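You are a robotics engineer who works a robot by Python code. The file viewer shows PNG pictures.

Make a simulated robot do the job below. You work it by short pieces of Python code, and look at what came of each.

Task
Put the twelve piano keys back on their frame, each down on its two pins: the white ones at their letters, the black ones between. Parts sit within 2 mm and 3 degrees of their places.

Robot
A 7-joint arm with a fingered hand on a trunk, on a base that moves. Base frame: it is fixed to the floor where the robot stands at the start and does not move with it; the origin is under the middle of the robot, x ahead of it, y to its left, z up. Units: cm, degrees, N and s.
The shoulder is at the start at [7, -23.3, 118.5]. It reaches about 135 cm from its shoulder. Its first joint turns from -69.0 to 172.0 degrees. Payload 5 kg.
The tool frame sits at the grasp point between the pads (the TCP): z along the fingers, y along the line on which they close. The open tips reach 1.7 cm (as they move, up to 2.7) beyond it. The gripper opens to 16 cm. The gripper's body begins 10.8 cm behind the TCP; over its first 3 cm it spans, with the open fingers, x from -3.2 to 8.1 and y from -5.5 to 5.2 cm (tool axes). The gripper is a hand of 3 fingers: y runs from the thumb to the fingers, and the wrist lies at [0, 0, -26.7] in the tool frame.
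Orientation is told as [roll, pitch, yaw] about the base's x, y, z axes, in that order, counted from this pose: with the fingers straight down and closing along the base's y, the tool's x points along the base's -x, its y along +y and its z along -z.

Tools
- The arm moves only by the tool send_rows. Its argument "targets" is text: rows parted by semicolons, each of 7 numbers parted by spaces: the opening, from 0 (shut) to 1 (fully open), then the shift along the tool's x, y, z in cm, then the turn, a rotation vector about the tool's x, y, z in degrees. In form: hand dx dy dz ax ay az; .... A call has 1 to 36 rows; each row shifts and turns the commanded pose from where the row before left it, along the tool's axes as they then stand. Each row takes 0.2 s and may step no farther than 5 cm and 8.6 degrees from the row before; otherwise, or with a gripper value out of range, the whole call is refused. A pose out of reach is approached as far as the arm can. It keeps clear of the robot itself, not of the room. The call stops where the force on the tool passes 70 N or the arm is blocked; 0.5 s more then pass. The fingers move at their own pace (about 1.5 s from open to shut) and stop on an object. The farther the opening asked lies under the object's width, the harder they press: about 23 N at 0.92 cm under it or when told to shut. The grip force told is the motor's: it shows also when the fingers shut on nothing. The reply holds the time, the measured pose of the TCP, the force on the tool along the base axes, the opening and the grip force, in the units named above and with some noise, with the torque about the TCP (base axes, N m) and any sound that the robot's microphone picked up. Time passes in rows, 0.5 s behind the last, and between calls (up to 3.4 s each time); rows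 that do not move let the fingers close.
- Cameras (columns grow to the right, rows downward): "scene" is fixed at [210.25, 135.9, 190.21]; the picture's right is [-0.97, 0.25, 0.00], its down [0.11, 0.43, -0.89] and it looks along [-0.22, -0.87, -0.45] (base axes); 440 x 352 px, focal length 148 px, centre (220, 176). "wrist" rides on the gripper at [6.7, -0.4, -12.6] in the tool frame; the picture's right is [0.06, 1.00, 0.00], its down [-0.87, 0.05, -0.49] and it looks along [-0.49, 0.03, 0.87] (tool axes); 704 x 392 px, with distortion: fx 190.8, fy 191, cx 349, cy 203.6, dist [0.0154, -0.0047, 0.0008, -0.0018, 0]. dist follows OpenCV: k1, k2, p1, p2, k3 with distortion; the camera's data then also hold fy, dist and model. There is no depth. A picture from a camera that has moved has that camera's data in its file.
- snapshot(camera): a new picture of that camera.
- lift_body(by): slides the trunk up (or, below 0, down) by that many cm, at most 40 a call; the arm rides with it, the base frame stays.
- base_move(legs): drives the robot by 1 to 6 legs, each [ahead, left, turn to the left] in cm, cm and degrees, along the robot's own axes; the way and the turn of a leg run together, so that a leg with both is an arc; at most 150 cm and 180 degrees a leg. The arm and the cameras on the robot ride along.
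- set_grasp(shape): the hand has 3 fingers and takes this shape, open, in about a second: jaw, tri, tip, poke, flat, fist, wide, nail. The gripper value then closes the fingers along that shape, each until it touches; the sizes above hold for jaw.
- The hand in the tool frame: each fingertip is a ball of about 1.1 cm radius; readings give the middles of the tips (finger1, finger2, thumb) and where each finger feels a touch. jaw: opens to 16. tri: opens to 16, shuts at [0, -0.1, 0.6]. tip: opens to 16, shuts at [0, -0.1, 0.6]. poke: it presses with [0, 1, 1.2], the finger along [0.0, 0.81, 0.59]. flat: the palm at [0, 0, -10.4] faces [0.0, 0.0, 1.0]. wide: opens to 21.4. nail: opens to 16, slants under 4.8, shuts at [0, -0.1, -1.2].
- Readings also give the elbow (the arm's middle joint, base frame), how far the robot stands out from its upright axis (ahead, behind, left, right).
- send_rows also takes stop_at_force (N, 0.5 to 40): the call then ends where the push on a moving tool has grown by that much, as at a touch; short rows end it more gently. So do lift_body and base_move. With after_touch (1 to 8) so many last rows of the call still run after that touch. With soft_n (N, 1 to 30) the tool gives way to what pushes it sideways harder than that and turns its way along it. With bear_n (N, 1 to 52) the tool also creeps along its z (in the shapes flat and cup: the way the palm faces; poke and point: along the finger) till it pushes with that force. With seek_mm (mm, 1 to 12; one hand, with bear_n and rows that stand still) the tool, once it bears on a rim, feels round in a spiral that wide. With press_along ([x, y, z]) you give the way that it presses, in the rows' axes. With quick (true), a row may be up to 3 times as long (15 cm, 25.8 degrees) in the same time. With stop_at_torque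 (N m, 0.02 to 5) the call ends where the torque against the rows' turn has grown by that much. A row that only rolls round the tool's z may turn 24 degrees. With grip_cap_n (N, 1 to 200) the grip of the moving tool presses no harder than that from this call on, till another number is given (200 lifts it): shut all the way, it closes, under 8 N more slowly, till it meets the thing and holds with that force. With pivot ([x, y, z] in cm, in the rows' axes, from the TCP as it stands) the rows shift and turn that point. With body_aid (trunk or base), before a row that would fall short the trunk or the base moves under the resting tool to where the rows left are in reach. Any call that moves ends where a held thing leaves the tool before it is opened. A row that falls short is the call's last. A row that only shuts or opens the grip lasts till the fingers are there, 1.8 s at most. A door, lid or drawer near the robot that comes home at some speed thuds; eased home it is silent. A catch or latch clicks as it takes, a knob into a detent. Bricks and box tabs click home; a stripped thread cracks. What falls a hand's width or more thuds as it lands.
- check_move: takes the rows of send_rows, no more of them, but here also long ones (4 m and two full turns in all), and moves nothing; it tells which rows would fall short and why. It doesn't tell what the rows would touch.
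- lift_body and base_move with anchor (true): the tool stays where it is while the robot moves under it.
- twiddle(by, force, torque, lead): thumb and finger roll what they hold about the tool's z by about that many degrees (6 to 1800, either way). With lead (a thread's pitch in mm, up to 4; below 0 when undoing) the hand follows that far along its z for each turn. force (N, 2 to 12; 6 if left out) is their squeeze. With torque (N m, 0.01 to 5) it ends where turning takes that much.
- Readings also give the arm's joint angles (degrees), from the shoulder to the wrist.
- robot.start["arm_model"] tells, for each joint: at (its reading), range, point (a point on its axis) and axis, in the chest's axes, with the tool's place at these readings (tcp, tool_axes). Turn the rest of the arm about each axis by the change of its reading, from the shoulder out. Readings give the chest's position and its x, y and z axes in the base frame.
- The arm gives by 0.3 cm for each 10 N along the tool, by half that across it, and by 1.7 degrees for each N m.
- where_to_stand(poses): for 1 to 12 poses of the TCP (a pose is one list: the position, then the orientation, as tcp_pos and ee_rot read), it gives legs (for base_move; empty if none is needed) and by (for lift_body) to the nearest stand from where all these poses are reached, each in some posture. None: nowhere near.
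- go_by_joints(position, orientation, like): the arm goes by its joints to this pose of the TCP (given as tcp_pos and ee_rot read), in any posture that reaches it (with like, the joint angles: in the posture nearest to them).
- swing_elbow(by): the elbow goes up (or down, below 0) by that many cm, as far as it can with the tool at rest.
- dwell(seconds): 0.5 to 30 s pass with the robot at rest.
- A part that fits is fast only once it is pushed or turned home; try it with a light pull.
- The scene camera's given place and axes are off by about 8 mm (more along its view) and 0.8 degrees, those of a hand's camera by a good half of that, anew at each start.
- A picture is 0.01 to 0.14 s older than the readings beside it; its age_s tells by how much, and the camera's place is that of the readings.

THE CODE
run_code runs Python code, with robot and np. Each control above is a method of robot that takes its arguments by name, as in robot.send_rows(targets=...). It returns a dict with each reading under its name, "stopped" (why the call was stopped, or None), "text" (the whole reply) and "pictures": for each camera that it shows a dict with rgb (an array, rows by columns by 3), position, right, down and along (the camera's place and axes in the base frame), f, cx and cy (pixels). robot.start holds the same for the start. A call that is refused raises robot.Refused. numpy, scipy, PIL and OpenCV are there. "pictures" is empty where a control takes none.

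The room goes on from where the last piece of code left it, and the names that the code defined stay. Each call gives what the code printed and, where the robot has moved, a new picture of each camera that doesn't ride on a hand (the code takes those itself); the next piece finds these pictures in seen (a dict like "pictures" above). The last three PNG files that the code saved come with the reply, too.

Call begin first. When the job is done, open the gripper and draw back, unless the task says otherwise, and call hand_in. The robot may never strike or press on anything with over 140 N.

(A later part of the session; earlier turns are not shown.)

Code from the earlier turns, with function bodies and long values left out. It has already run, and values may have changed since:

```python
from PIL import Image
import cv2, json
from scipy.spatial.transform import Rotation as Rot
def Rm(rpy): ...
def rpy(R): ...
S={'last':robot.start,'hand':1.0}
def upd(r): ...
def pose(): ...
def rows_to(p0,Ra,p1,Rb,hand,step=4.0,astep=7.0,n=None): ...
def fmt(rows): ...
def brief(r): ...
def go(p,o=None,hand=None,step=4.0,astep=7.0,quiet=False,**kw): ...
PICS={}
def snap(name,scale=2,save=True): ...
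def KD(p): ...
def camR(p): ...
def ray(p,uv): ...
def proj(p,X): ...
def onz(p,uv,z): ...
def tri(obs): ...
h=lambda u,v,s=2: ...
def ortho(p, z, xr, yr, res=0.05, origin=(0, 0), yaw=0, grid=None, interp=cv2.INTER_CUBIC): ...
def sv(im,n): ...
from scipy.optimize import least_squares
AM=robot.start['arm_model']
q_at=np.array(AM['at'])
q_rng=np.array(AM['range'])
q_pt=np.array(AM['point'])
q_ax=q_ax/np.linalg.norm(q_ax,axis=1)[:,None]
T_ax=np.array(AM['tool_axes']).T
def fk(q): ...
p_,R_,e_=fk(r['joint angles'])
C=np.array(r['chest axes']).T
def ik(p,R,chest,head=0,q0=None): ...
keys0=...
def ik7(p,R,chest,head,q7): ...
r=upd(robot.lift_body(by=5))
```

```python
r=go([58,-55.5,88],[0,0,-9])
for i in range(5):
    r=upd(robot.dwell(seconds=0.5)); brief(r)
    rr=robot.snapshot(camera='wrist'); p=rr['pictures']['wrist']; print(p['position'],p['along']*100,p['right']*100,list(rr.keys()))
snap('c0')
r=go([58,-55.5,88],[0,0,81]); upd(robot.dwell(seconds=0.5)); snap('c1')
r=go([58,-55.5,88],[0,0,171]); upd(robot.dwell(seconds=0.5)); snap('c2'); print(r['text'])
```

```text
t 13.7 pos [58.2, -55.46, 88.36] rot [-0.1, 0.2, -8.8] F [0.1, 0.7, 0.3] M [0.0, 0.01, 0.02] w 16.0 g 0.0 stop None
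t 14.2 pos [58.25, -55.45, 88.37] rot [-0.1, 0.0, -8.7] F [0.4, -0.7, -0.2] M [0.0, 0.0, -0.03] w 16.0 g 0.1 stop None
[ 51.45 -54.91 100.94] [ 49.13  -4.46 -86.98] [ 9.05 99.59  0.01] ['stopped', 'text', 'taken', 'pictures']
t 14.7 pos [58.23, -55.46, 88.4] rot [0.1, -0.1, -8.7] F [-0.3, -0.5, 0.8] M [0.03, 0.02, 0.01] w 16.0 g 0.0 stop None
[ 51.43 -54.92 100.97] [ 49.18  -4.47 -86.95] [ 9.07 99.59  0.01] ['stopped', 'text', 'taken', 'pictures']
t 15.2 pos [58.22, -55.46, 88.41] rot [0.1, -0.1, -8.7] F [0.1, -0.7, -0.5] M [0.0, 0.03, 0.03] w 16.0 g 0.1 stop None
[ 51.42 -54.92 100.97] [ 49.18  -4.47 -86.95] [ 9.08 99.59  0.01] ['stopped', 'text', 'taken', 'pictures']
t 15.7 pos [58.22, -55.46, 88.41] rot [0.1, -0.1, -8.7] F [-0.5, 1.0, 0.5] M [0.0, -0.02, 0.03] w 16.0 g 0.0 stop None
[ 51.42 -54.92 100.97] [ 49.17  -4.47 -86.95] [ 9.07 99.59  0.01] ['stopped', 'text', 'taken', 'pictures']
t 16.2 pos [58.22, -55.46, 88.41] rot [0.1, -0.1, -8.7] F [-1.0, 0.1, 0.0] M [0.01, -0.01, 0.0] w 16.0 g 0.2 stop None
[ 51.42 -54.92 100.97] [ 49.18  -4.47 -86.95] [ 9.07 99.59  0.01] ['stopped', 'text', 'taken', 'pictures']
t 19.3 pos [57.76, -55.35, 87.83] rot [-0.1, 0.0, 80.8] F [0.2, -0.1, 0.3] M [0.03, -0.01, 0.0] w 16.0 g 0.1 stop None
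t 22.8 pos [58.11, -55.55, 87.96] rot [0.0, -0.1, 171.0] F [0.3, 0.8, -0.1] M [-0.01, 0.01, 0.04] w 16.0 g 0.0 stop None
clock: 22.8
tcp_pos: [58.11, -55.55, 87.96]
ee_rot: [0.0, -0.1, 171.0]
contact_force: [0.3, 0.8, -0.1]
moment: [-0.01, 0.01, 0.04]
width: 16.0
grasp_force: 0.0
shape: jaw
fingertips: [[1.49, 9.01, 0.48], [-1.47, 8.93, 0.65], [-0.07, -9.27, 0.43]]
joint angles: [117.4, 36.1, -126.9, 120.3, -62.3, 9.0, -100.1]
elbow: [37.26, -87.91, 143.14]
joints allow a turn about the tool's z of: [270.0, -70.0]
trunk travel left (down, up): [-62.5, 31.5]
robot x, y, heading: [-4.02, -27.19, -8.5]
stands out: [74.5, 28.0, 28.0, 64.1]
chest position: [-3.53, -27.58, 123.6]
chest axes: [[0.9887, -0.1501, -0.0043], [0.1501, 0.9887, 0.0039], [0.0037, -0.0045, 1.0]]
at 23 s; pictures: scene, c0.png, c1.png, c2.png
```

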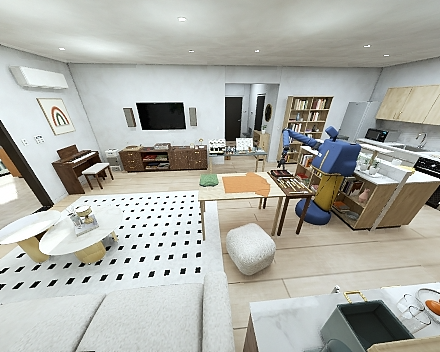

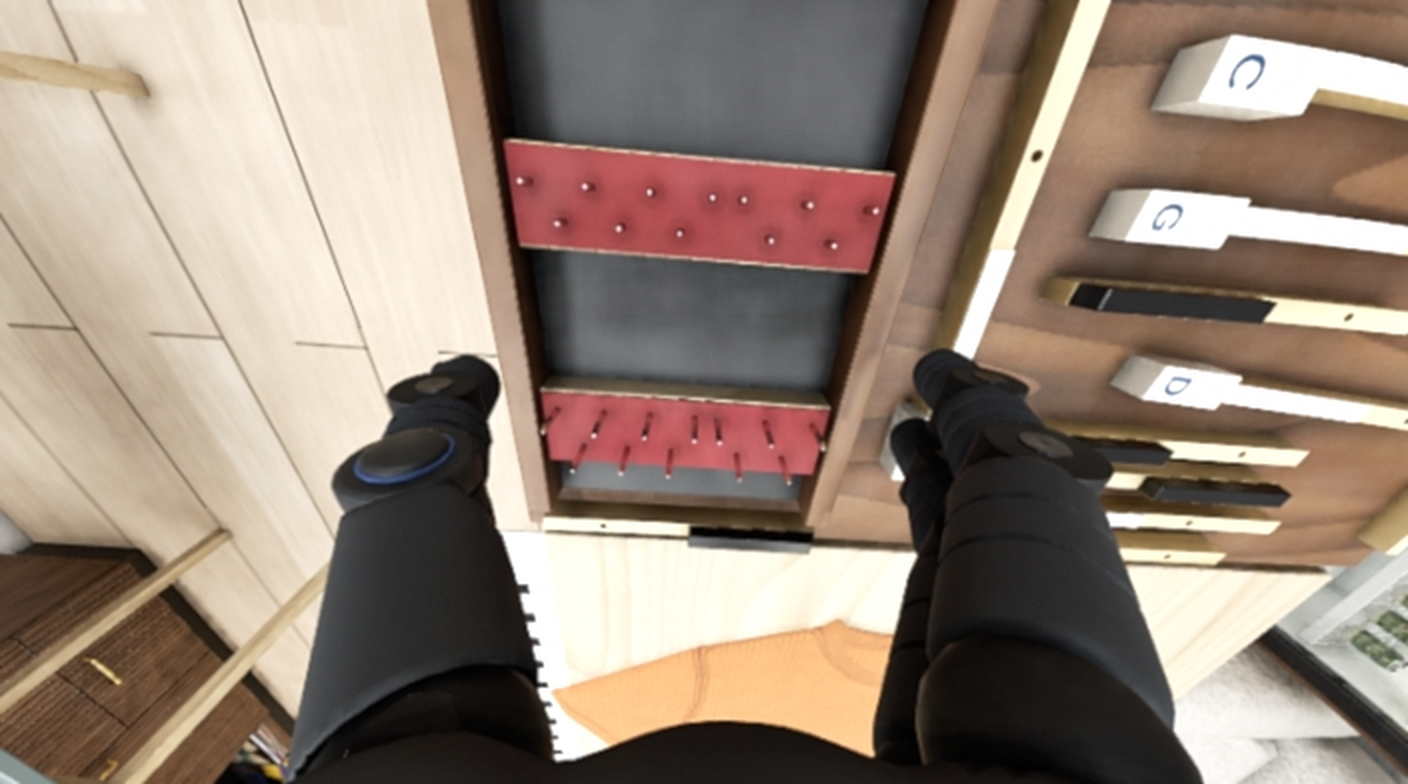

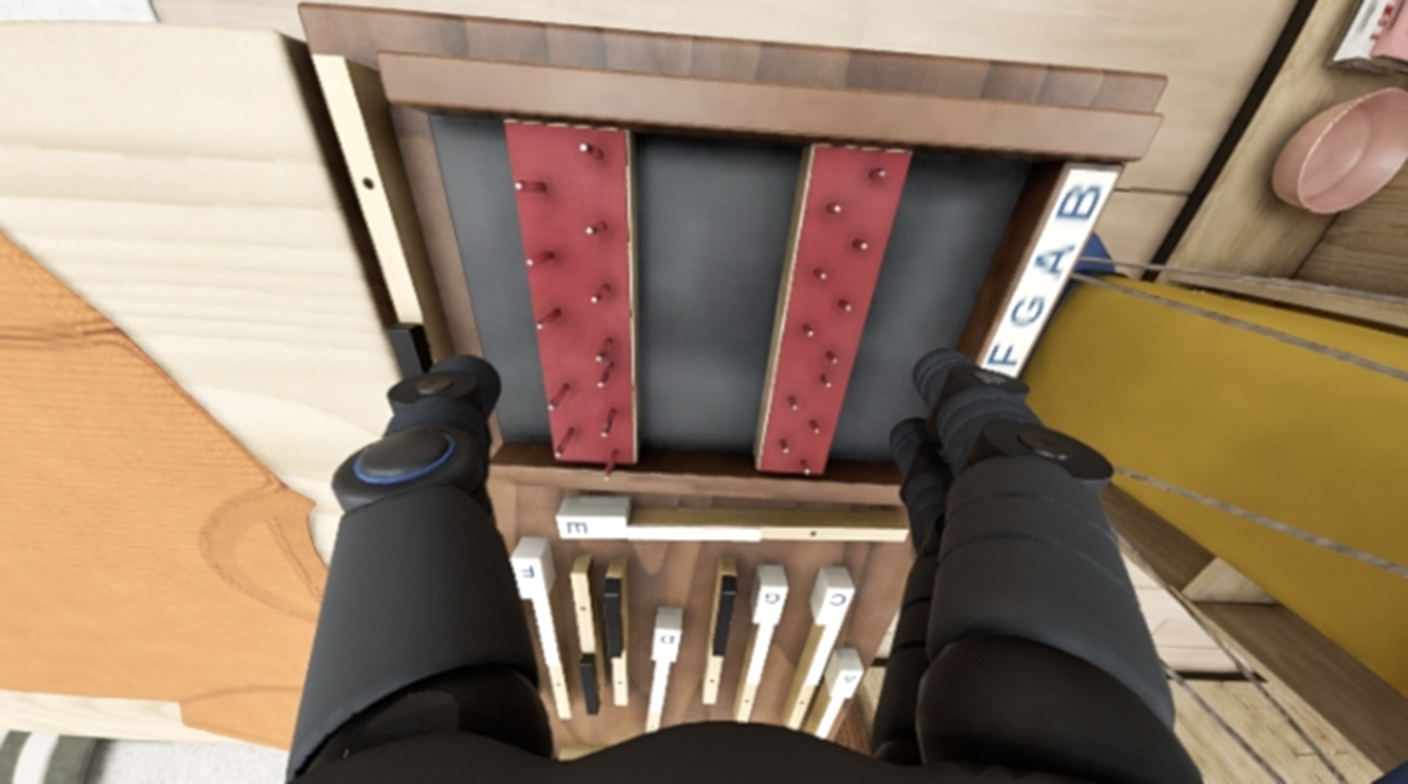

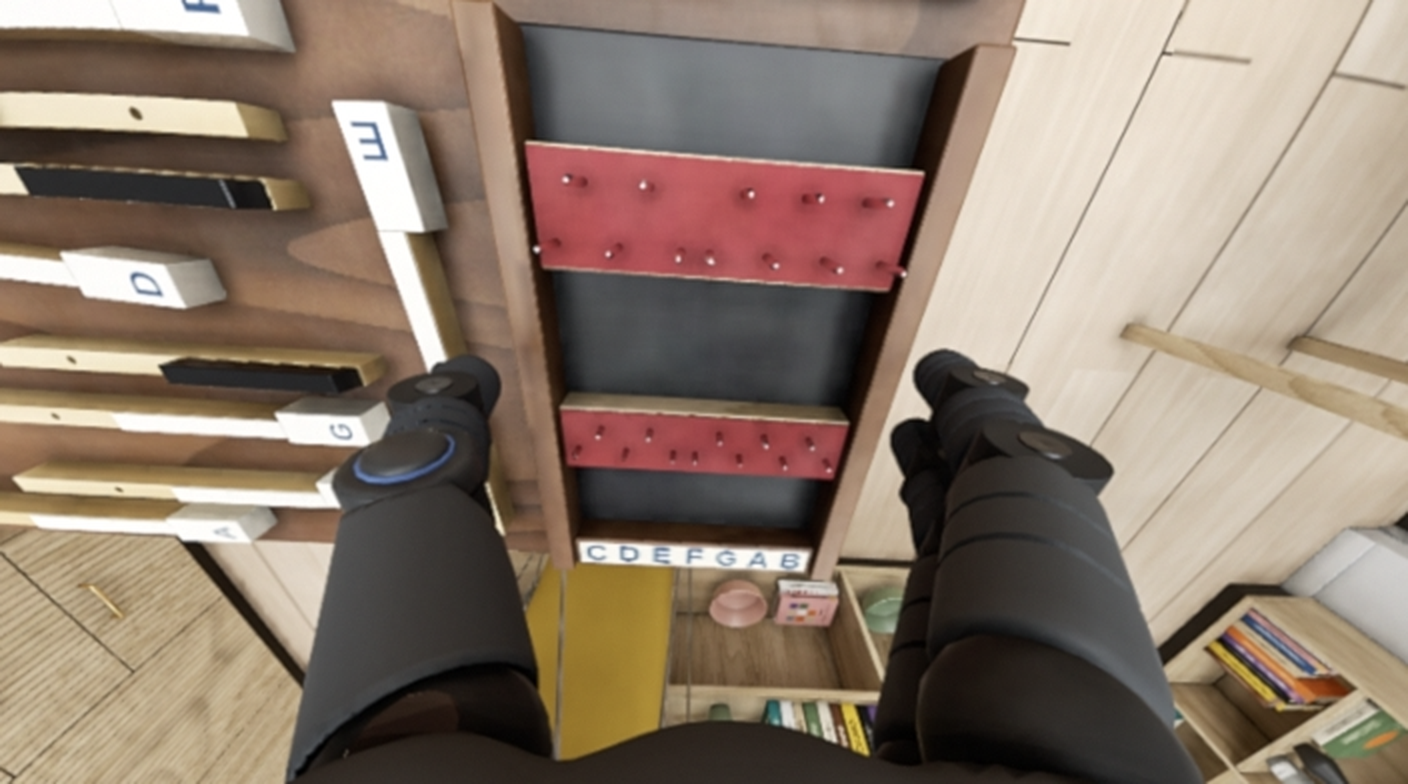

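```python
def settle(t=0.5): return upd(robot.dwell(seconds=t))
def goto(p,o=None,hand=None,tol=0.04,n=2,quiet=True,**kw):
    r=go(p,o,hand,quiet=True,**kw)
    if r['stopped']: brief(r); return r
    Rb=None if o is None else (Rm(o) if np.ndim(o)==1 else o)
    for i in range(n):
        r=settle(); p0,Ra=pose()
        ea=0 if Rb is None else np.degrees(Rot.from_matrix(Ra.T@Rb).magnitude())
        if np.linalg.norm(p0-np.array(p))<tol and ea<0.15: break
        r=go(p,o,hand,quiet=True)
    else: r=settle()
    if not quiet: brief(r)
    return r
goto([58,-55.5,85],[0,0,171],quiet=False); snap('c3',save=False)
goto([64,-56.5,86],[0,0,171],quiet=False); snap('c4',save=False)
goto([52,-54.5,86],[0,0,171],quiet=False); snap('c5',save=False)
goto([58,-50,86],[0,0,171],quiet=False); snap('c6',save=False)
goto([58,-61,86],[0,0,171],quiet=False); snap('c7',save=False)
goto([58,-55.5,96],[0,0,171],quiet=False); snap('c8',save=False)
def crop(n,u0,v0,u1,v1,s=5,name=None):
    im=cv2.resize(np.ascontiguousarray(PICS[n]['rgb'][v0:v1,u0:u1]),None,fx=s,fy=s,interpolation=cv2.INTER_CUBIC)
    if name: sv(im,name)
    return im
crop('c3',220,40,500,290,5,'z1');crop('c4',220,80,500,300,5,'z2');crop('c5',220,0,500,220,5,'z3');
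```

```text
t 26.4 pos [57.99, -55.5, 84.96] rot [-0.1, -0.1, 170.8] F [-0.6, 0.0, 0.0] M [-0.02, -0.03, 0.04] w 16.0 g 0.0 stop None
t 29.6 pos [64.09, -56.44, 85.98] rot [0.0, 0.1, 170.9] F [0.0, 0.6, 0.7] M [-0.01, 0.01, 0.02] w 16.0 g 0.1 stop None
t 33.5 pos [51.98, -54.54, 85.88] rot [-0.2, 0.2, 170.6] F [-0.1, -0.7, -0.6] M [-0.01, 0.02, -0.02] w 16.0 g 0.0 stop None
t 37.7 pos [58.06, -50.01, 86.09] rot [0.0, 0.2, 171.1] F [0.3, 0.0, -0.2] M [0.03, -0.01, 0.01] w 16.0 g 0.0 stop None
t 42.5 pos [58.05, -60.92, 85.98] rot [-0.1, -0.2, 170.8] F [0.3, 0.4, 1.2] M [0.0, 0.01, 0.01] w 16.0 g 0.0 stop None
t 46.5 pos [58.21, -55.4, 96.02] rot [-0.2, -0.3, 170.7] F [0.0, 0.9, -0.7] M [0.01, 0.01, 0.03] w 16.0 g 0.1 stop None
at 46 s; pictures: scene, z1.png, z2.png, z3.png
```

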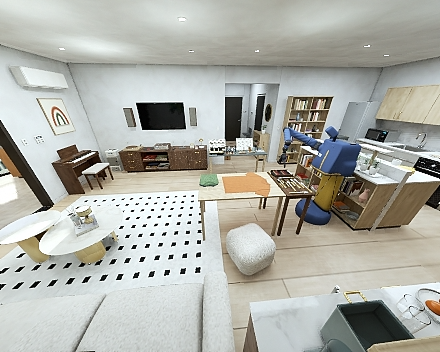

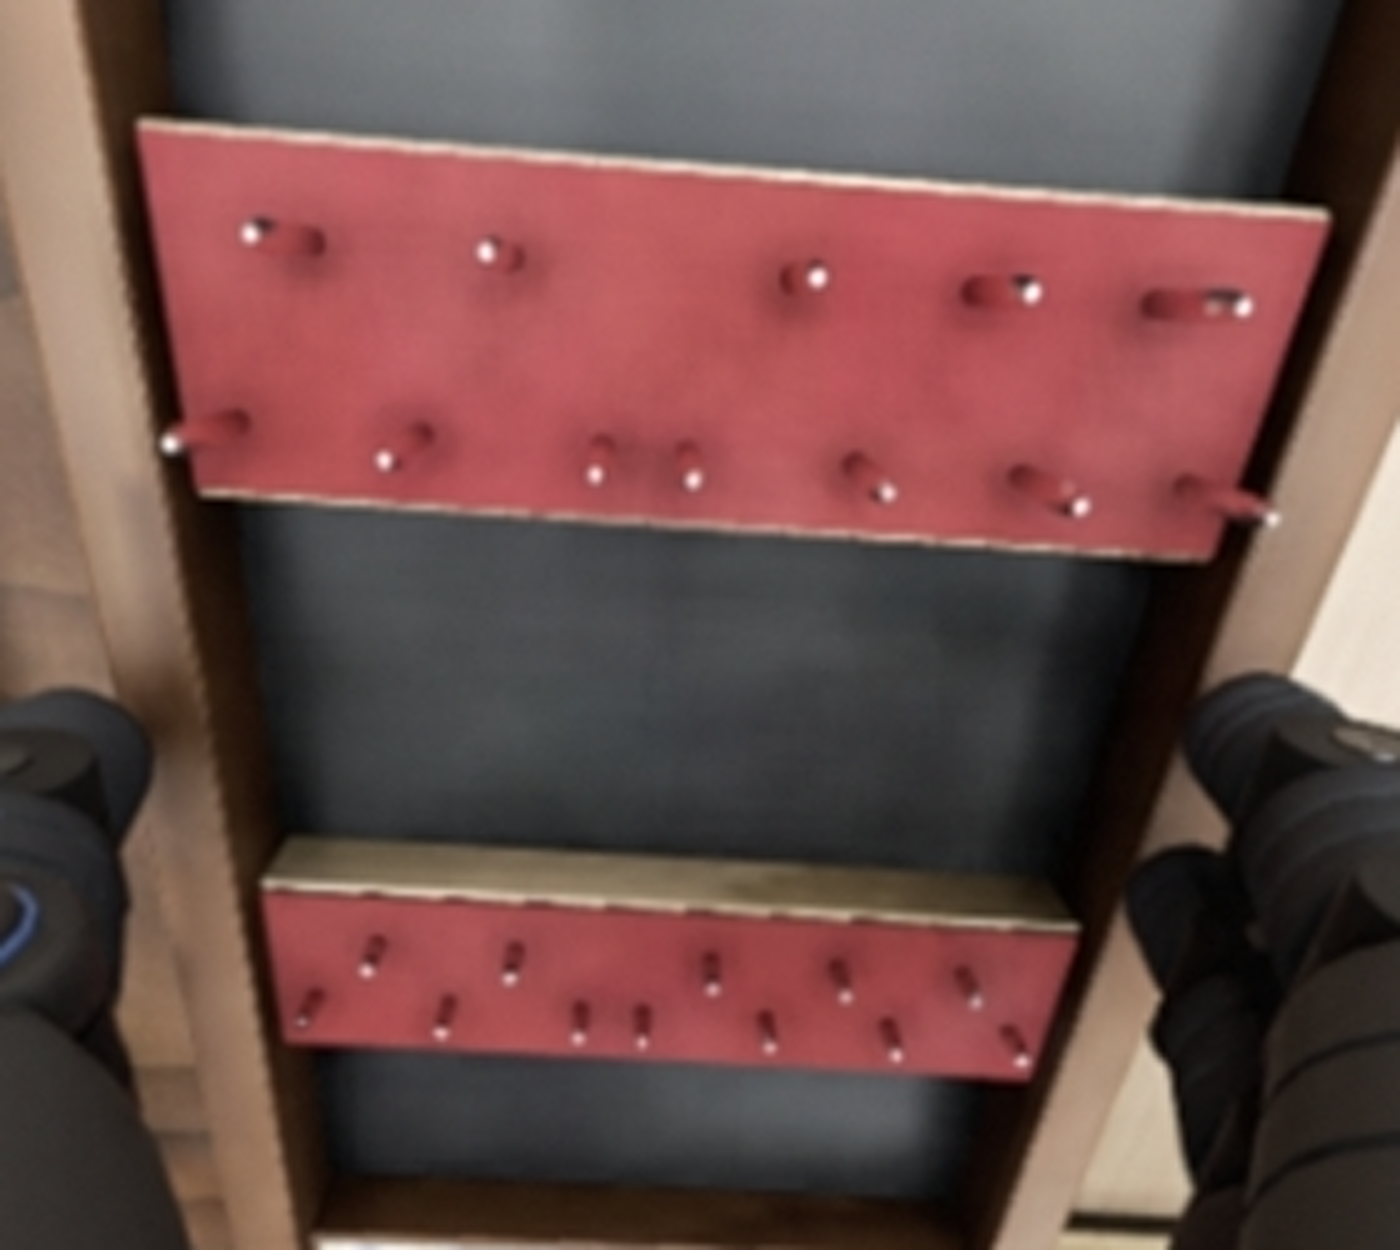

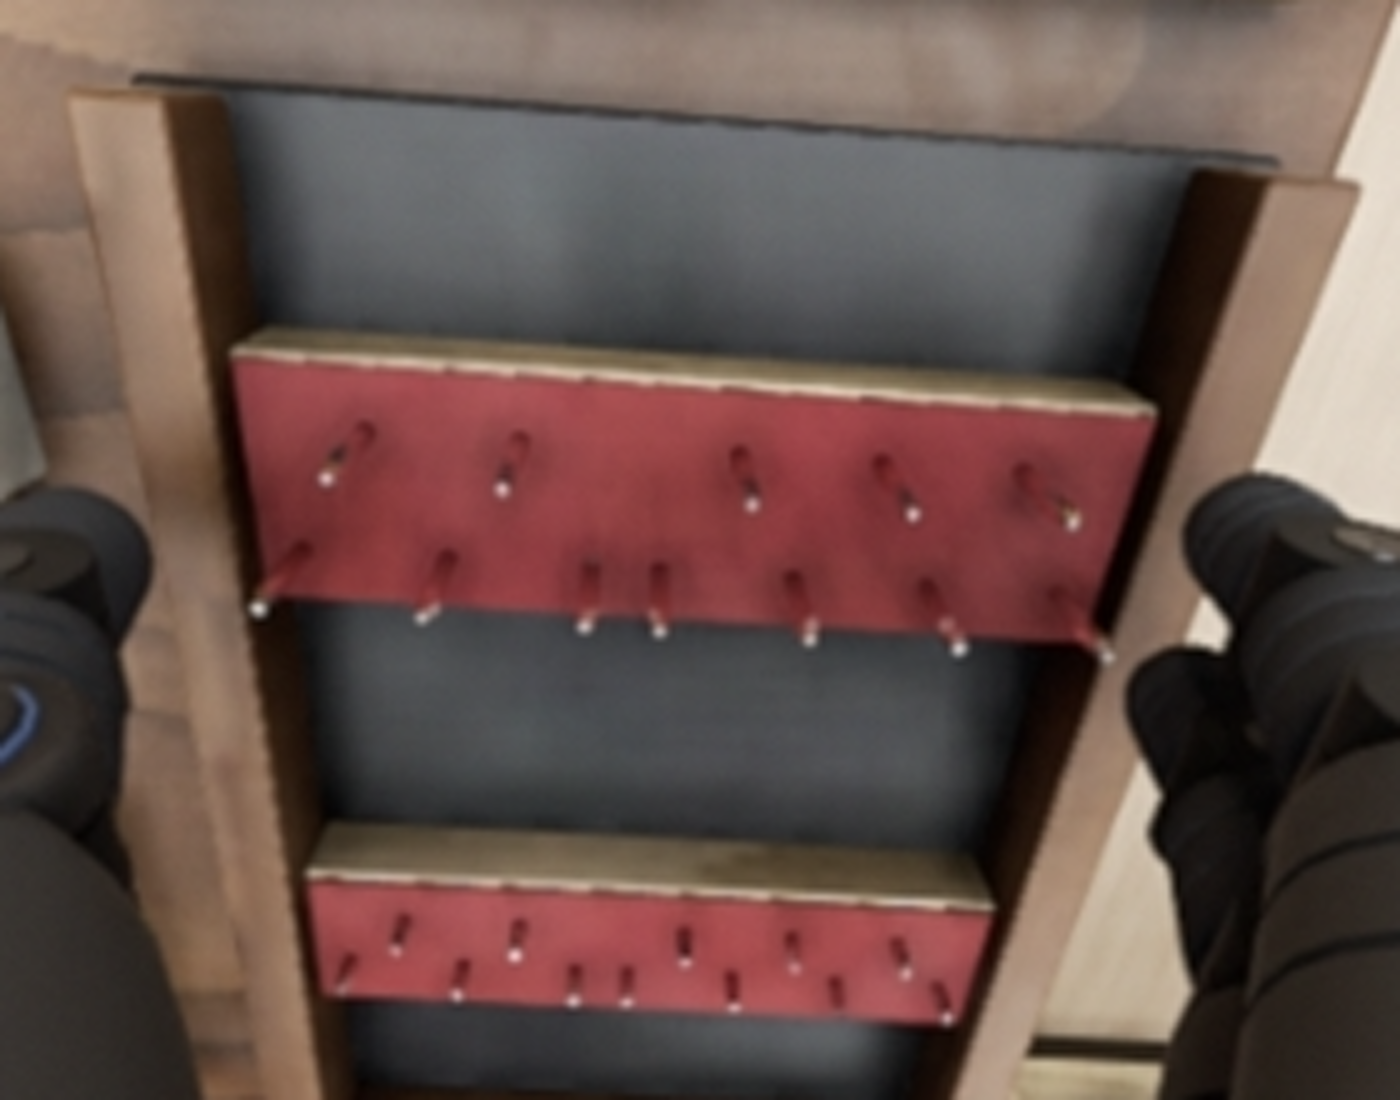

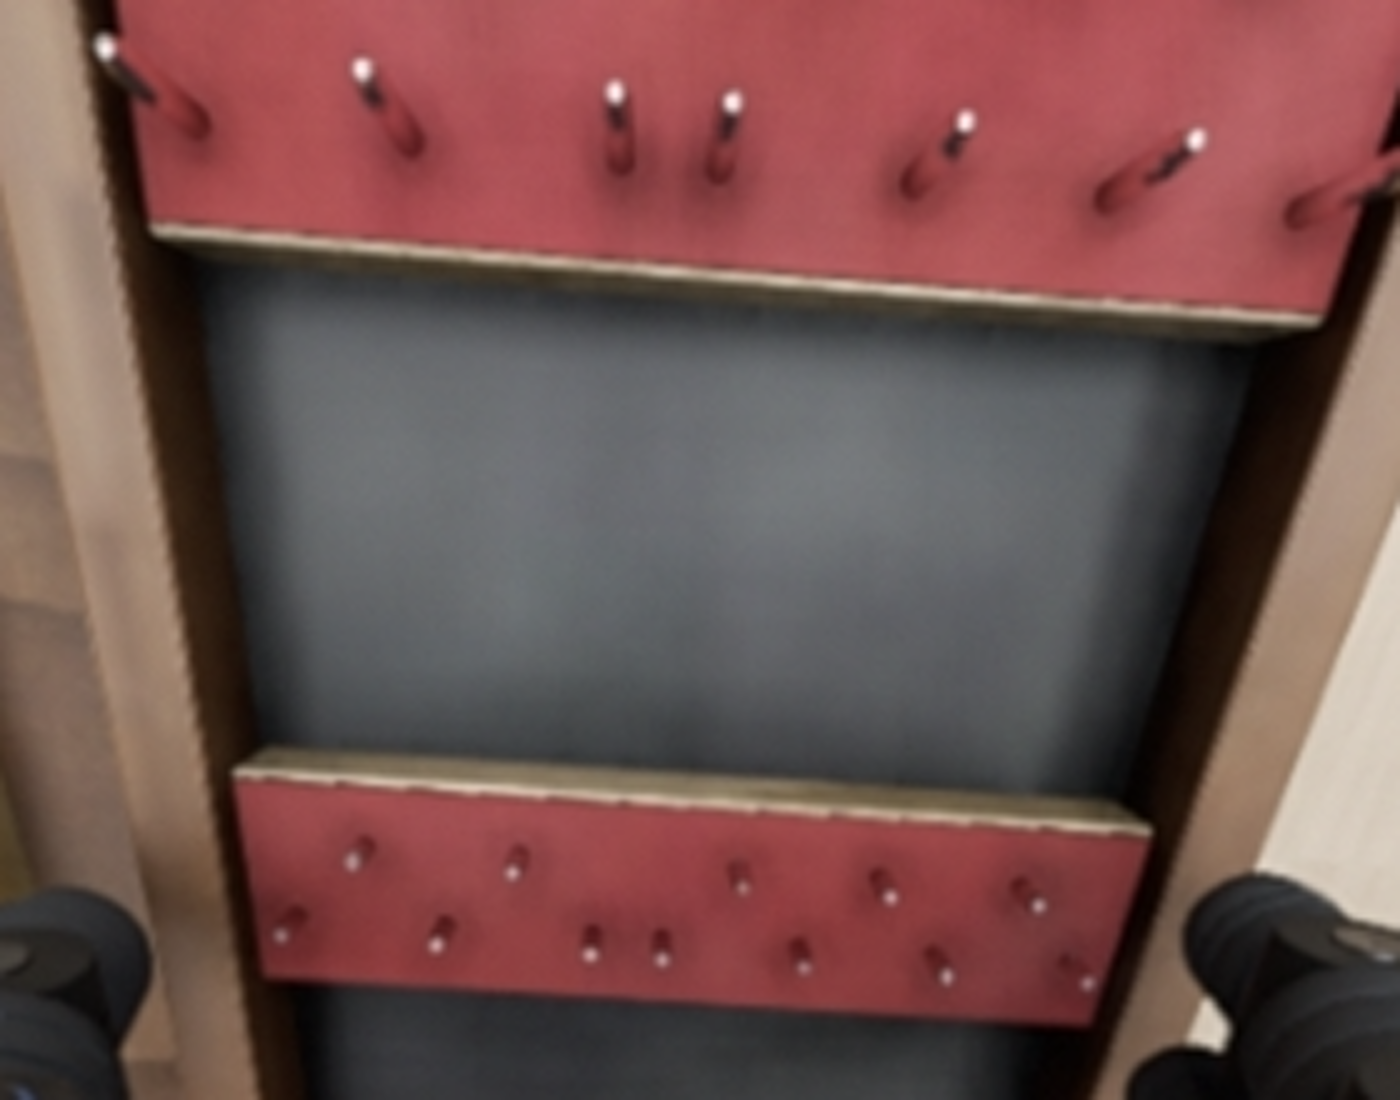

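```python
WN=list('CDEFGAB');BN=['Cs','Ds','Fs','Gs','As']
names=['b'+n for n in WN]+['b'+n for n in BN]+['f'+n for n in WN]+['f'+n for n in BN]
c3=[(170,441),(385,459),(595,472),(693,479),(886,491),(1078,505),(1271,518),(251,232),(486,251),(817,276),(1031,291),(1242,305),(301,1020),(441,1031),(578,1036),(642,1041),(769,1045),(896,1054),(1023,1060),(367,968),(510,977),(712,988),(845,995),(976,1001)]
c4=[(259,607),(421,616),(584,626),(659,630),(810,638),(959,648),(1108,657),(326,477),(502,487),(752,503),(912,513),(1073,521),(343,988),(457,994),(574,998),(627,1000),(733,1005),(839,1010),(947,1018),(396,948),(514,955),(684,959),(795,966),(905,971)]
P0=np.array([tri([('c3',h(*a,5)+[220,40]),('c4',h(*b,5)+[220,80])])[0] for a,b in zip(c3,c4)])
print(P0)
def blob(p,uv,rad=3,minc=35):
    im=p['rgb'].astype(float); g=np.minimum(im[...,1],im[...,2])
    u,v=int(round(uv[0])),int(round(uv[1]))
    if u<8 or v<8 or u>695 or v>383: return None
    w=g[v-rad:v+rad+1,u-rad:u+rad+1]; j,i=np.unravel_index(w.argmax(),w.shape); u+=i-rad;v+=j-rad
    big=g[v-4:v+5,u-4:u+5]
    if big.shape!=(9,9): return None
    bg=np.median(big); pk=g[v,u]
    ring=np.r_[big[0],big[-1],big[:,0],big[:,-1]]
    if pk-bg<minc or ring.max()-bg>0.5*(pk-bg): return None
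    w=np.clip(g[v-2:v+3,u-2:u+3]-bg-0.35*(pk-bg),0,None); yy,xx=np.mgrid[-2:3,-2:3]
    return np.array([u+(w*xx).sum()/w.sum(),v+(w*yy).sum()/w.sum()])
# nominal mount
for n in ['c0','c1','c2','c3','c4']:
    p=PICS[n];t,R=p['tcp'];print(R.T@(p['position']-t),(R.T@camR(p)).ravel())
def ov(n,P,u0=200,v0=0,u1=520,v1=300,s=4,p=None):
    im=crop(n,u0,v0,u1,v1,s); p=p or PICS[n]
    for q in proj(p,P):
        c=((q-[u0,v0]+.5)*s-.5); cv2.circle(im,(int(c[0]*16),int(c[1]*16)),5*16,(0,255,0),1,cv2.LINE_AA,4)
    return im
sv(np.hstack([ov(n,P0,220,40,480,280,2) for n in ['c0','c1','c2']]),'z1')
```

```text
[[ 63.54 -49.8   84.07]
 [ 63.04 -52.51  83.97]
 [ 62.62 -55.32  84.07]
 [ 62.4  -56.62  84.06]
 [ 61.97 -59.23  84.05]
 [ 61.53 -61.84  84.07]
 [ 61.08 -64.48  84.07]
 [ 65.73 -51.55  84.02]
 [ 65.27 -54.32  83.98]
 [ 64.6  -58.34  84.  ]
 [ 64.18 -60.95  84.03]
 [ 63.75 -63.61  83.97]
 [ 52.63 -48.09  82.85]
 [ 51.76 -50.65  82.52]
 [ 51.38 -53.48  82.56]
 [ 50.92 -54.75  82.35]
 [ 50.78 -57.38  82.6 ]
 [ 50.16 -60.02  82.46]
 [ 50.   -62.6   82.75]
 [ 53.61 -49.59  82.64]
 [ 53.14 -52.34  82.68]
 [ 52.14 -56.29  82.27]
 [ 51.87 -58.96  82.49]
 [ 51.5  -61.59  82.53]]
[  6.78  -0.47 -12.57] [ 0.06 -0.87 -0.49  1.    0.05  0.03  0.   -0.49  0.87]
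[  6.91  -0.48 -12.5 ] [ 0.06 -0.87 -0.49  1.    0.06  0.03  0.   -0.49  0.87]
[  6.64  -0.26 -12.56] [ 0.06 -0.87 -0.49  1.    0.05  0.03 -0.   -0.49  0.87]
[  6.83  -0.33 -12.6 ] [ 0.06 -0.87 -0.49  1.    0.05  0.03  0.   -0.49  0.87]
[  6.67  -0.29 -12.57] [ 0.06 -0.87 -0.49  1.    0.05  0.03  0.   -0.49  0.87]
at 46 s; pictures: z1.png
```

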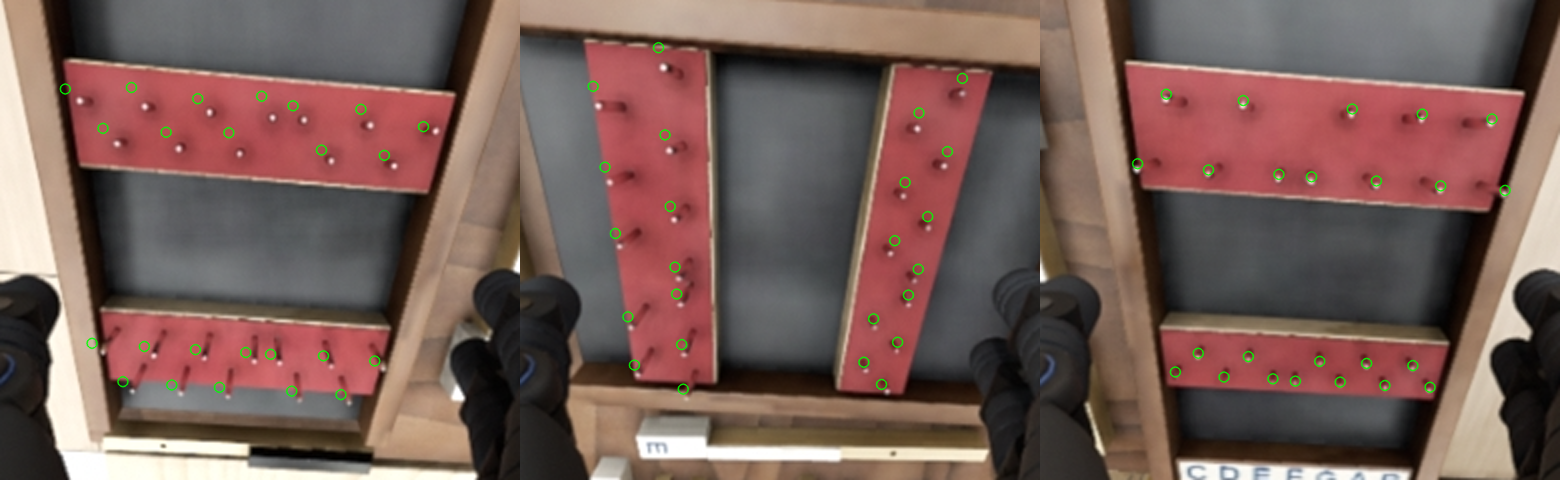

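```python
man={'c0':[(543,431),(594,434),(645,438),(695,442),(719,444),(772,446),(823,448)][::-1]+[(573,471),(622,473),(668,476),(740,480),(788,482)][::-1]+[(520,181),(586,186),(651,191),(712,197),(743,199),(809,205),(875,211)][::-1]+[(558,223),(619,228),(680,233),(770,240),(833,245)][::-1],
'c1':[(584,147),(590,230),(595,299),(600,357),(601,383),(605,431),(608,474)][::-1]+[(519,185),(530,262),(540,326),(552,404),(558,455)][::-1]+[(881,174),(864,245),(847,307),(833,359),(827,383),(816,428),(807,470)][::-1]+[(837,208),(822,274),(810,331),(794,405),(785,447)][::-1]}
OBS={}
for n in ['c%d'%i for i in range(9)]:
    p=PICS[n]; g=[h(*a) for a in man[n]] if n in man else proj(p,P0)
    OBS[n]={i:b for i,b in ((i,blob(p,q,rad=2 if n in man else 3)) for i,q in enumerate(g)) if b is not None}
    print(n,len(OBS[n]))
def corr(p,m,d=None):
    q=dict(p); R=camR(p); pos=p['position']+R@m[:3]; R=R@Rot.from_rotvec(np.radians(m[3:6])).as_matrix()
    if d is not None:
        pos=pos+d[:3]; R=Rot.from_rotvec(np.radians(d[3:6])).as_matrix()@R
    q['position']=pos;q['right'],q['down'],q['along']=R.T; return q
def BA(views,P0,sp=0.05,sa=0.1,src=None):
    src=src or PICS
    def un(x): return x[:6],x[6:6+P0.size].reshape(-1,3),x[6+P0.size:].reshape(-1,6)
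    def f(x):
        m,P,d=un(x);o=[m[:3]/0.5,m[3:]/0.5,(d[:,:3]/sp).ravel(),(d[:,3:]/sa).ravel()]
        for k,n in enumerate(views):
            ii=list(OBS[n]); o.append(((proj(corr(src[n],m,d[k]),P[ii])-np.array([OBS[n][i] for i in ii]))/0.25).ravel())
        return np.concatenate(o)
    s=least_squares(f,np.r_[np.zeros(6),P0.ravel(),np.zeros(6*len(views))],loss='soft_l1',f_scale=2)
    m,P,d=un(s.x); print('cost',s.cost,'rms px',0.25*np.sqrt(np.mean(s.fun[6+6*len(views):]**2)))
    return m,P,d
views=list(OBS)
m,P1,d=BA(views,P0); print(m);print(d);print(P1)
Mt=np.mean([PICS[n]['tcp'][1].T@(PICS[n]['position']-PICS[n]['tcp'][0]) for n in views],0)
MR=Rot.from_matrix([PICS[n]['tcp'][1].T@camR(PICS[n]) for n in views]).mean().as_matrix()
def fromtcp(p):
    q=dict(p);t,R=p['tcp'];q['position']=t+R@Mt;q['right'],q['down'],q['along']=(R@MR).T;return q
m2,P2,d2=BA(views,P0,src={n:fromtcp(PICS[n]) for n in views}); print(m2);print(d2)
```

```text
c0 23
c1 24
c2 20
c3 24
c4 23
c5 14
c6 21
c7 22
c8 19
cost 68.81810195445158 rms px 0.16258920928998935
[-0.22 -0.32 -0.13  0.3  -0.07 -0.11]
[[-0.01  0.01 -0.01  0.01  0.    0.01]
 [ 0.03 -0.    0.03 -0.01  0.03 -0.08]
 [ 0.05 -0.02 -0.   -0.05 -0.02 -0.  ]
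 [-0.07  0.03 -0.02  0.02  0.04  0.1 ]
 [ 0.01 -0.03  0.04 -0.01  0.01 -0.05]
 [-0.01  0.   -0.02  0.01 -0.02 -0.01]
 [ 0.01 -0.02 -0.07  0.05 -0.03 -0.12]
 [ 0.02  0.02  0.04  0.02 -0.01  0.05]
 [-0.04  0.    0.    0.01  0.02  0.1 ]]
[[ 63.82 -49.42  83.74]
 [ 63.37 -52.25  83.76]
 [ 62.91 -55.08  83.74]
 [ 62.69 -56.41  83.76]
 [ 62.26 -59.08  83.74]
 [ 61.82 -61.74  83.77]
 [ 61.39 -64.41  83.77]
 [ 66.07 -51.24  83.74]
 [ 65.61 -54.07  83.76]
 [ 64.94 -58.15  83.77]
 [ 64.51 -60.82  83.77]
 [ 64.09 -63.48  83.76]
 [ 52.4  -47.53  82.16]
 [ 51.93 -50.37  82.22]
 [ 51.47 -53.21  82.23]
 [ 51.25 -54.54  82.2 ]
 [ 50.82 -57.21  82.24]
 [ 50.39 -59.89  82.25]
 [ 49.96 -62.54  82.23]
 [ 53.66 -49.2   82.22]
 [ 53.2  -52.03  82.22]
 [ 52.54 -56.12  82.25]
 [ 52.09 -58.79  82.25]
 [ 51.67 -61.46  82.24]]
cost 72.93068966926836 rms px 0.16427285773628797
[-0.35 -0.29 -0.15  0.29  0.12 -0.43]
[[-0.01  0.06 -0.01  0.04 -0.   -0.02]
 [ 0.07 -0.05 -0.04 -0.07 -0.03 -0.01]
 [-0.02 -0.07 -0.03 -0.1   0.01 -0.11]
 [ 0.04  0.02  0.01  0.01  0.04 -0.02]
 [-0.03 -0.01  0.02  0.03 -0.04 -0.11]
 [-0.04  0.01  0.04  0.02  0.04  0.1 ]
 [ 0.02  0.03 -0.01  0.06  0.01 -0.02]
 [-0.02  0.01  0.02  0.01  0.    0.05]
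 [ 0.01 -0.01 -0.   -0.02 -0.03  0.19]]
at 46 s; pictures: none, as the robot has not moved
```

```python
MOUNT=m.copy()
RAW=dict(PICS)
for n in list(PICS):
    PICS[n]=corr(RAW[n],MOUNT,d[views.index(n)] if n in views else None)
def snap(name,scale=2,save=True,avg=1):
    ims=[]
    for i in range(avg):
        r=robot.snapshot(camera='wrist'); p=dict(r['pictures']['wrist']); ims.append(p['rgb'].astype(float))
    p['rgb']=np.mean(ims,0).round().astype(np.uint8); p['tcp']=pose(); RAW[name]=p; p=corr(p,MOUNT); PICS[name]=p
    if save: Image.fromarray(p['rgb']).resize((704*scale,392*scale),Image.LANCZOS).save(name+'.png')
    return p
# frame axes
A_=P1[:12,:2]-P1[12:,:2]; print(np.degrees(np.arctan2(A_[:,1],A_[:,0])),np.linalg.norm(A_,axis=1))
for sl in (slice(0,7),slice(7,12),slice(12,19),slice(19,24)):
    print(np.degrees(np.arctan(np.polyfit(P1[sl,1],P1[sl,0],1)[0])))
PHI=-9.25; FO=P1[0,:2].copy()
def Rz(a): return Rot.from_euler('z',a,degrees=True).as_matrix()
def toF(X): return (np.array(X,float)-np.r_[FO,0])@Rz(PHI)
def frF(U): return np.array(U,float)@Rz(PHI).T+np.r_[FO,0]
PF=toF(P1); print(dict(zip(names,np.round(PF,2).tolist())))
T=lambda *o:(lambda r:(toF(r[0]),r[1]))(tri(o))
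print('bal rail back left',T(('c3',h(138,120,5)+[220,40]),('c4',h(231,349,5)+[220,80]),('c2',h(526,141))))
print('bal rail back right',T(('c3',h(1331,210,5)+[220,40]),('c4',h(1157,408,5)+[220,80]),('c2',h(924,171)),('c1',h(505,119))))
print('bal rail front left',T(('c3',h(199,496,5)+[220,40]),('c5',h(152,235,5)+[220,0]),('c0',h(830,406))))
print('front rail back left',T(('c3',h(262,882,5)+[220,40]),('c5',h(234,770,5)+[220,0]),('c0',h(868,272))))
print('front rail front right',T(('c3',h(1030,1081,5)+[220,40]),('c5',h(1090,1026,5)+[220,0]),('c0',h(504,139))))
print('cheek right back outer',T(('c4',h(1360,184,5)+[220,80]),('c2',h(1016,46)),('c1',h(377,53))))
print('cheek right front outer',T(('c1',h(1163,114)),('a3',h(468,168)),('b0',h(602,126))))
print('strip',T(('c1',h(1119,170)),('b0',h(623,129))))
print('table corner',T(('c1',h(1167,76)),('a3',h(474,144)),('b0',h(587,83))))
print('table corner back',T(('c1',h(299,4)),('b0',h(604,437))))
print('E hole',T(('c0',h(1036,156)),('c1',h(813,533)),('b0',h(860,243)),('a3',h(740,328))))
print('k5 hole',T(('c0',h(604,525)),('c1',h(368,183))))
print('E head corner',T(('c2',h(333,100)),('c1',h(559,536))))
print('E head corner bottom',T(('c2',h(416,111)),('c1',h(566,497))))
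sv(ortho(PICS['c8'],81.0,(-24,14),(-22,16),0.035,FO,PHI,grid=2),'o1')
```

```text
[-9.38 -9.34 -9.27 -9.29 -9.32 -9.2  -9.3  -9.31 -9.33 -9.29 -9.28 -9.2 ] [11.58 11.59 11.59 11.6  11.58 11.58 11.58 12.58 12.58 12.57 12.59 12.58]
9.233824493246619
9.215593493952253
9.222159782425598
9.235678482739264
{'bC': [0.0, 0.0, 83.74], 'bD': [0.0, -2.87, 83.76], 'bE': [0.0, -5.73, 83.74], 'bF': [0.01, -7.08, 83.76], 'bG': [0.01, -9.79, 83.74], 'bA': [0.0, -12.48, 83.77], 'bB': [0.01, -15.19, 83.77], 'bCs': [2.51, -1.43, 83.74], 'bDs': [2.51, -4.3, 83.76], 'bFs': [2.51, -8.44, 83.77], 'bGs': [2.51, -11.14, 83.77], 'bAs': [2.52, -13.83, 83.76], 'fC': [-11.58, 0.03, 82.16], 'fD': [-11.58, -2.85, 82.22], 'fE': [-11.58, -5.73, 82.23], 'fF': [-11.59, -7.07, 82.2], 'fG': [-11.58, -9.78, 82.24], 'fA': [-11.58, -12.49, 82.25], 'fB': [-11.58, -15.18, 82.23], 'fCs': [-10.07, -1.42, 82.22], 'fDs': [-10.07, -4.28, 82.22], 'fFs': [-10.06, -8.43, 82.25], 'fGs': [-10.07, -11.13, 82.25], 'fAs': [-10.06, -13.84, 82.24]}
bal rail back left (array([ 3.8 ,  0.89, 81.03]), [array([-0., -0.]), array([0.4, 0. ]), array([-0.5, -0.1])])
bal rail back right (array([  3.82, -16.14,  80.97]), [array([-0.4,  0.4]), array([-0.2, -0.1]), array([-0. ,  0.3]), array([-0.6, -0.4])])
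bal rail front left (array([-1.24,  0.93, 81.01]), [array([-0.1, -0.1]), array([0.2, 0.2]), array([0. , 0.1])])
front rail back left (array([-8.89,  0.94, 81.  ]), [array([-0.3,  0. ]), array([-0.1,  0.1]), array([-0.4, -0. ])])
front rail front right (array([-13.01, -16.03,  81.25]), [array([-0.3, -0.2]), array([-0.2,  0.2]), array([-0.6,  0.2])])
cheek right back outer (array([  7.77, -17.73,  81.76]), [array([-0.6,  0.1]), array([-0.3,  0.4]), array([-0.9, -0.8])])
cheek right front outer (array([-21.98, -17.66,  81.77]), [array([-1.9,  2.5]), array([-0.4,  0.2]), array([-0.7, -0.5])])
strip (array([-21.94, -15.92,  81.19]), [array([-0.6,  0.8]), array([-0.4, -0.1])])
table corner (array([-25.47, -19.9 ,  77.43]), [array([-1.5,  2.5]), array([0.1, 0.1]), array([-1.1, -0.1])])
table corner back (array([ 11.61, -19.32,  79.65]), [array([0.4, 1.5]), array([-0.3, -0. ])])
E hole (array([-14.41,   7.92,  79.52]), [array([ 0.5, -1.5]), array([0.5, 0.1]), array([-0.8,  0.5]), array([0.6, 0.6])])
k5 hole (array([ 11.26, -13.4 ,  79.42]), [array([-0. , -0.1]), array([-0.1,  0.1])])
E head corner (array([ 4.79,  9.07, 79.92]), [array([ 0.3, -0.4]), array([0.2, 0.2])])
E head corner bottom (array([ 4.81,  7.1 , 77.75]), [array([-0.4,  0.6]), array([-0.3, -0.3])])
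at 46 s; pictures: o1.png
```

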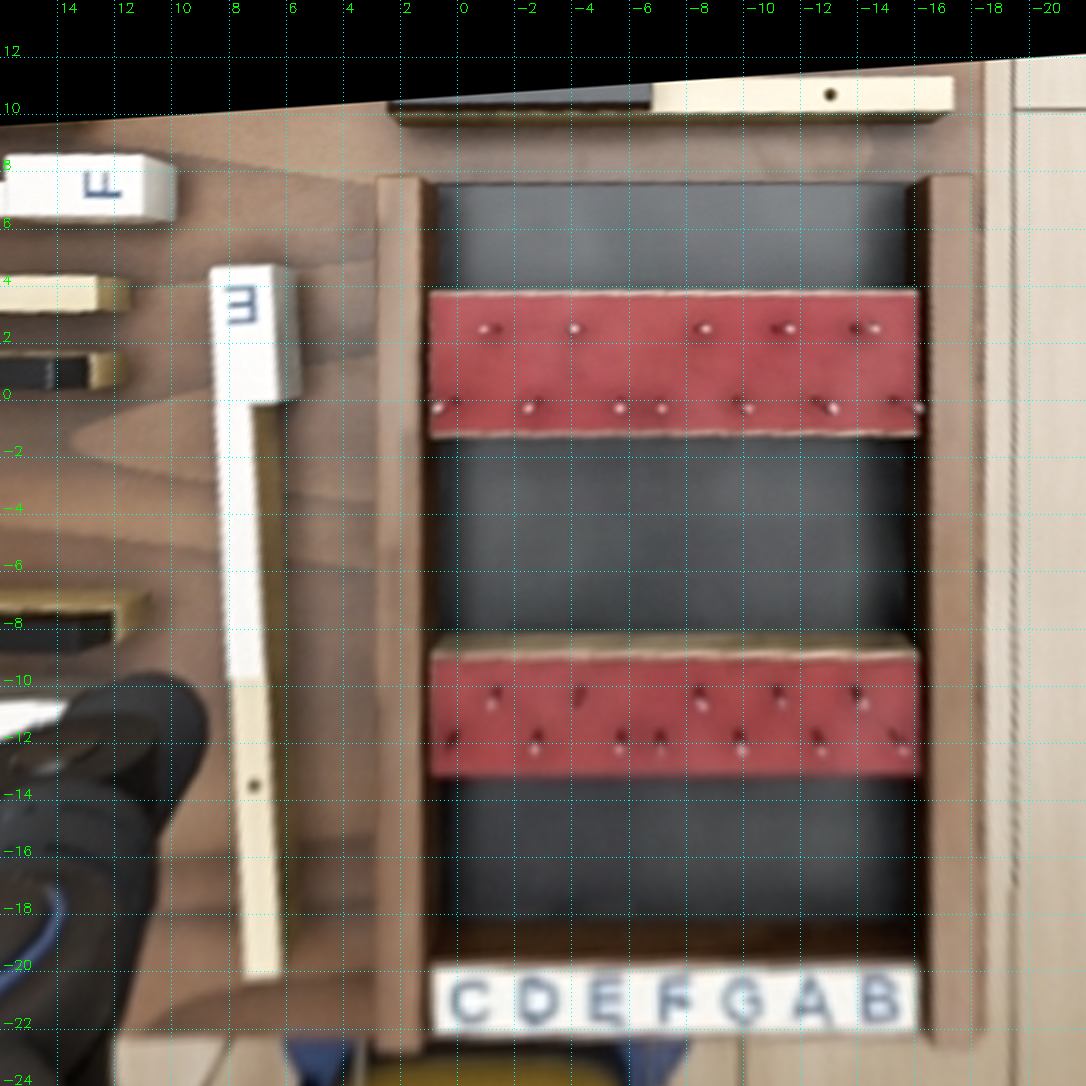

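```python
def grip(v,n=1,quiet=True,**kw):
    S['hand']=v
    r=upd(robot.send_rows(targets=fmt([[v,0,0,0,0,0,0]]*n),**kw))
    if not quiet: brief(r)
    return r
for v in [0.6,0.4,0.3,0.22,0.16,0.12,0.08]:
    r=grip(v,2); print(v,r['width'],r['fingertips'],r['grasp_force'])
snap('j1')
r=upd(robot.set_grasp(shape='nail')); print(r['width'],r['fingertips'])
for v in [0.4,0.3,0.22,0.16,0.12,0.08]:
    r=grip(v,2); print(v,r['width'],r['fingertips'],r['grasp_force'])
snap('j2')
r=upd(robot.set_grasp(shape='tri')); print(r['width'],r['fingertips'])
for v in [0.3,0.16,0.08]:
    r=grip(v,2); print(v,r['width'],r['fingertips'],r['grasp_force'])
snap('j3')
```

```text
0.6 9.51 [[1.48, 5.84, 0.62], [-1.5, 5.81, 0.59], [-0.06, -5.99, 0.49]] 0.1
0.4 6.38 [[1.49, 4.18, 0.61], [-1.48, 4.21, 0.58], [0.04, -4.41, 0.39]] 0.1
0.3 4.73 [[1.51, 3.4, 0.7], [-1.53, 3.35, 0.61], [0.03, -3.69, 0.48]] 0.0
0.22 3.41 [[1.52, 2.83, 0.6], [-1.56, 2.79, 0.59], [-0.07, -2.79, 0.34]] 0.1
0.16 2.61 [[1.49, 2.29, 0.64], [-1.46, 2.27, 0.57], [-0.01, -2.41, 0.49]] 0.2
0.12 1.84 [[1.5, 1.97, 0.63], [-1.54, 1.94, 0.59], [0.04, -2.06, 0.42]] 0.2
0.08 1.21 [[1.44, 1.73, 0.78], [-1.55, 1.65, 0.72], [0.0, -1.8, 0.55]] 0.0
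16.0 [[1.53, 8.85, 0.67], [-1.54, 8.79, 0.71], [0.01, -8.96, 0.62]]
0.4 6.5 [[1.46, 3.75, 0.04], [-1.56, 3.71, 0.03], [0.01, -3.78, 0.18]] 0.1
0.3 4.87 [[1.47, 3.41, -1.2], [-1.52, 3.36, -1.2], [-0.06, -3.54, -1.21]] 0.1
0.22 3.63 [[1.48, 2.79, -1.22], [-1.49, 2.85, -1.23], [0.0, -2.9, -1.28]] 0.0
0.16 2.48 [[1.61, 2.31, -1.18], [-1.56, 2.38, -1.25], [-0.07, -2.51, -1.25]] 0.1
0.12 1.89 [[1.51, 1.95, -1.19], [-1.45, 2.01, -1.15], [0.05, -2.09, -1.22]] 0.2
0.08 1.19 [[1.55, 1.62, -1.18], [-1.43, 1.63, -1.18], [-0.05, -1.79, -1.41]] 0.0
15.81 [[1.59, 8.63, 0.78], [-1.52, 8.58, 0.77], [0.05, -9.03, 0.5]]
0.3 4.61 [[1.5, 3.11, 0.57], [-1.59, 3.09, 0.57], [-0.03, -3.5, 0.39]] 0.1
0.16 2.53 [[1.52, 2.3, 0.65], [-1.56, 2.3, 0.57], [-0.06, -2.45, 0.53]] 0.0
0.08 1.33 [[1.53, 1.63, 0.61], [-1.48, 1.63, 0.61], [-0.02, -1.73, 0.45]] 0.0
at 72 s; pictures: scene, j1.png, j2.png, j3.png
```

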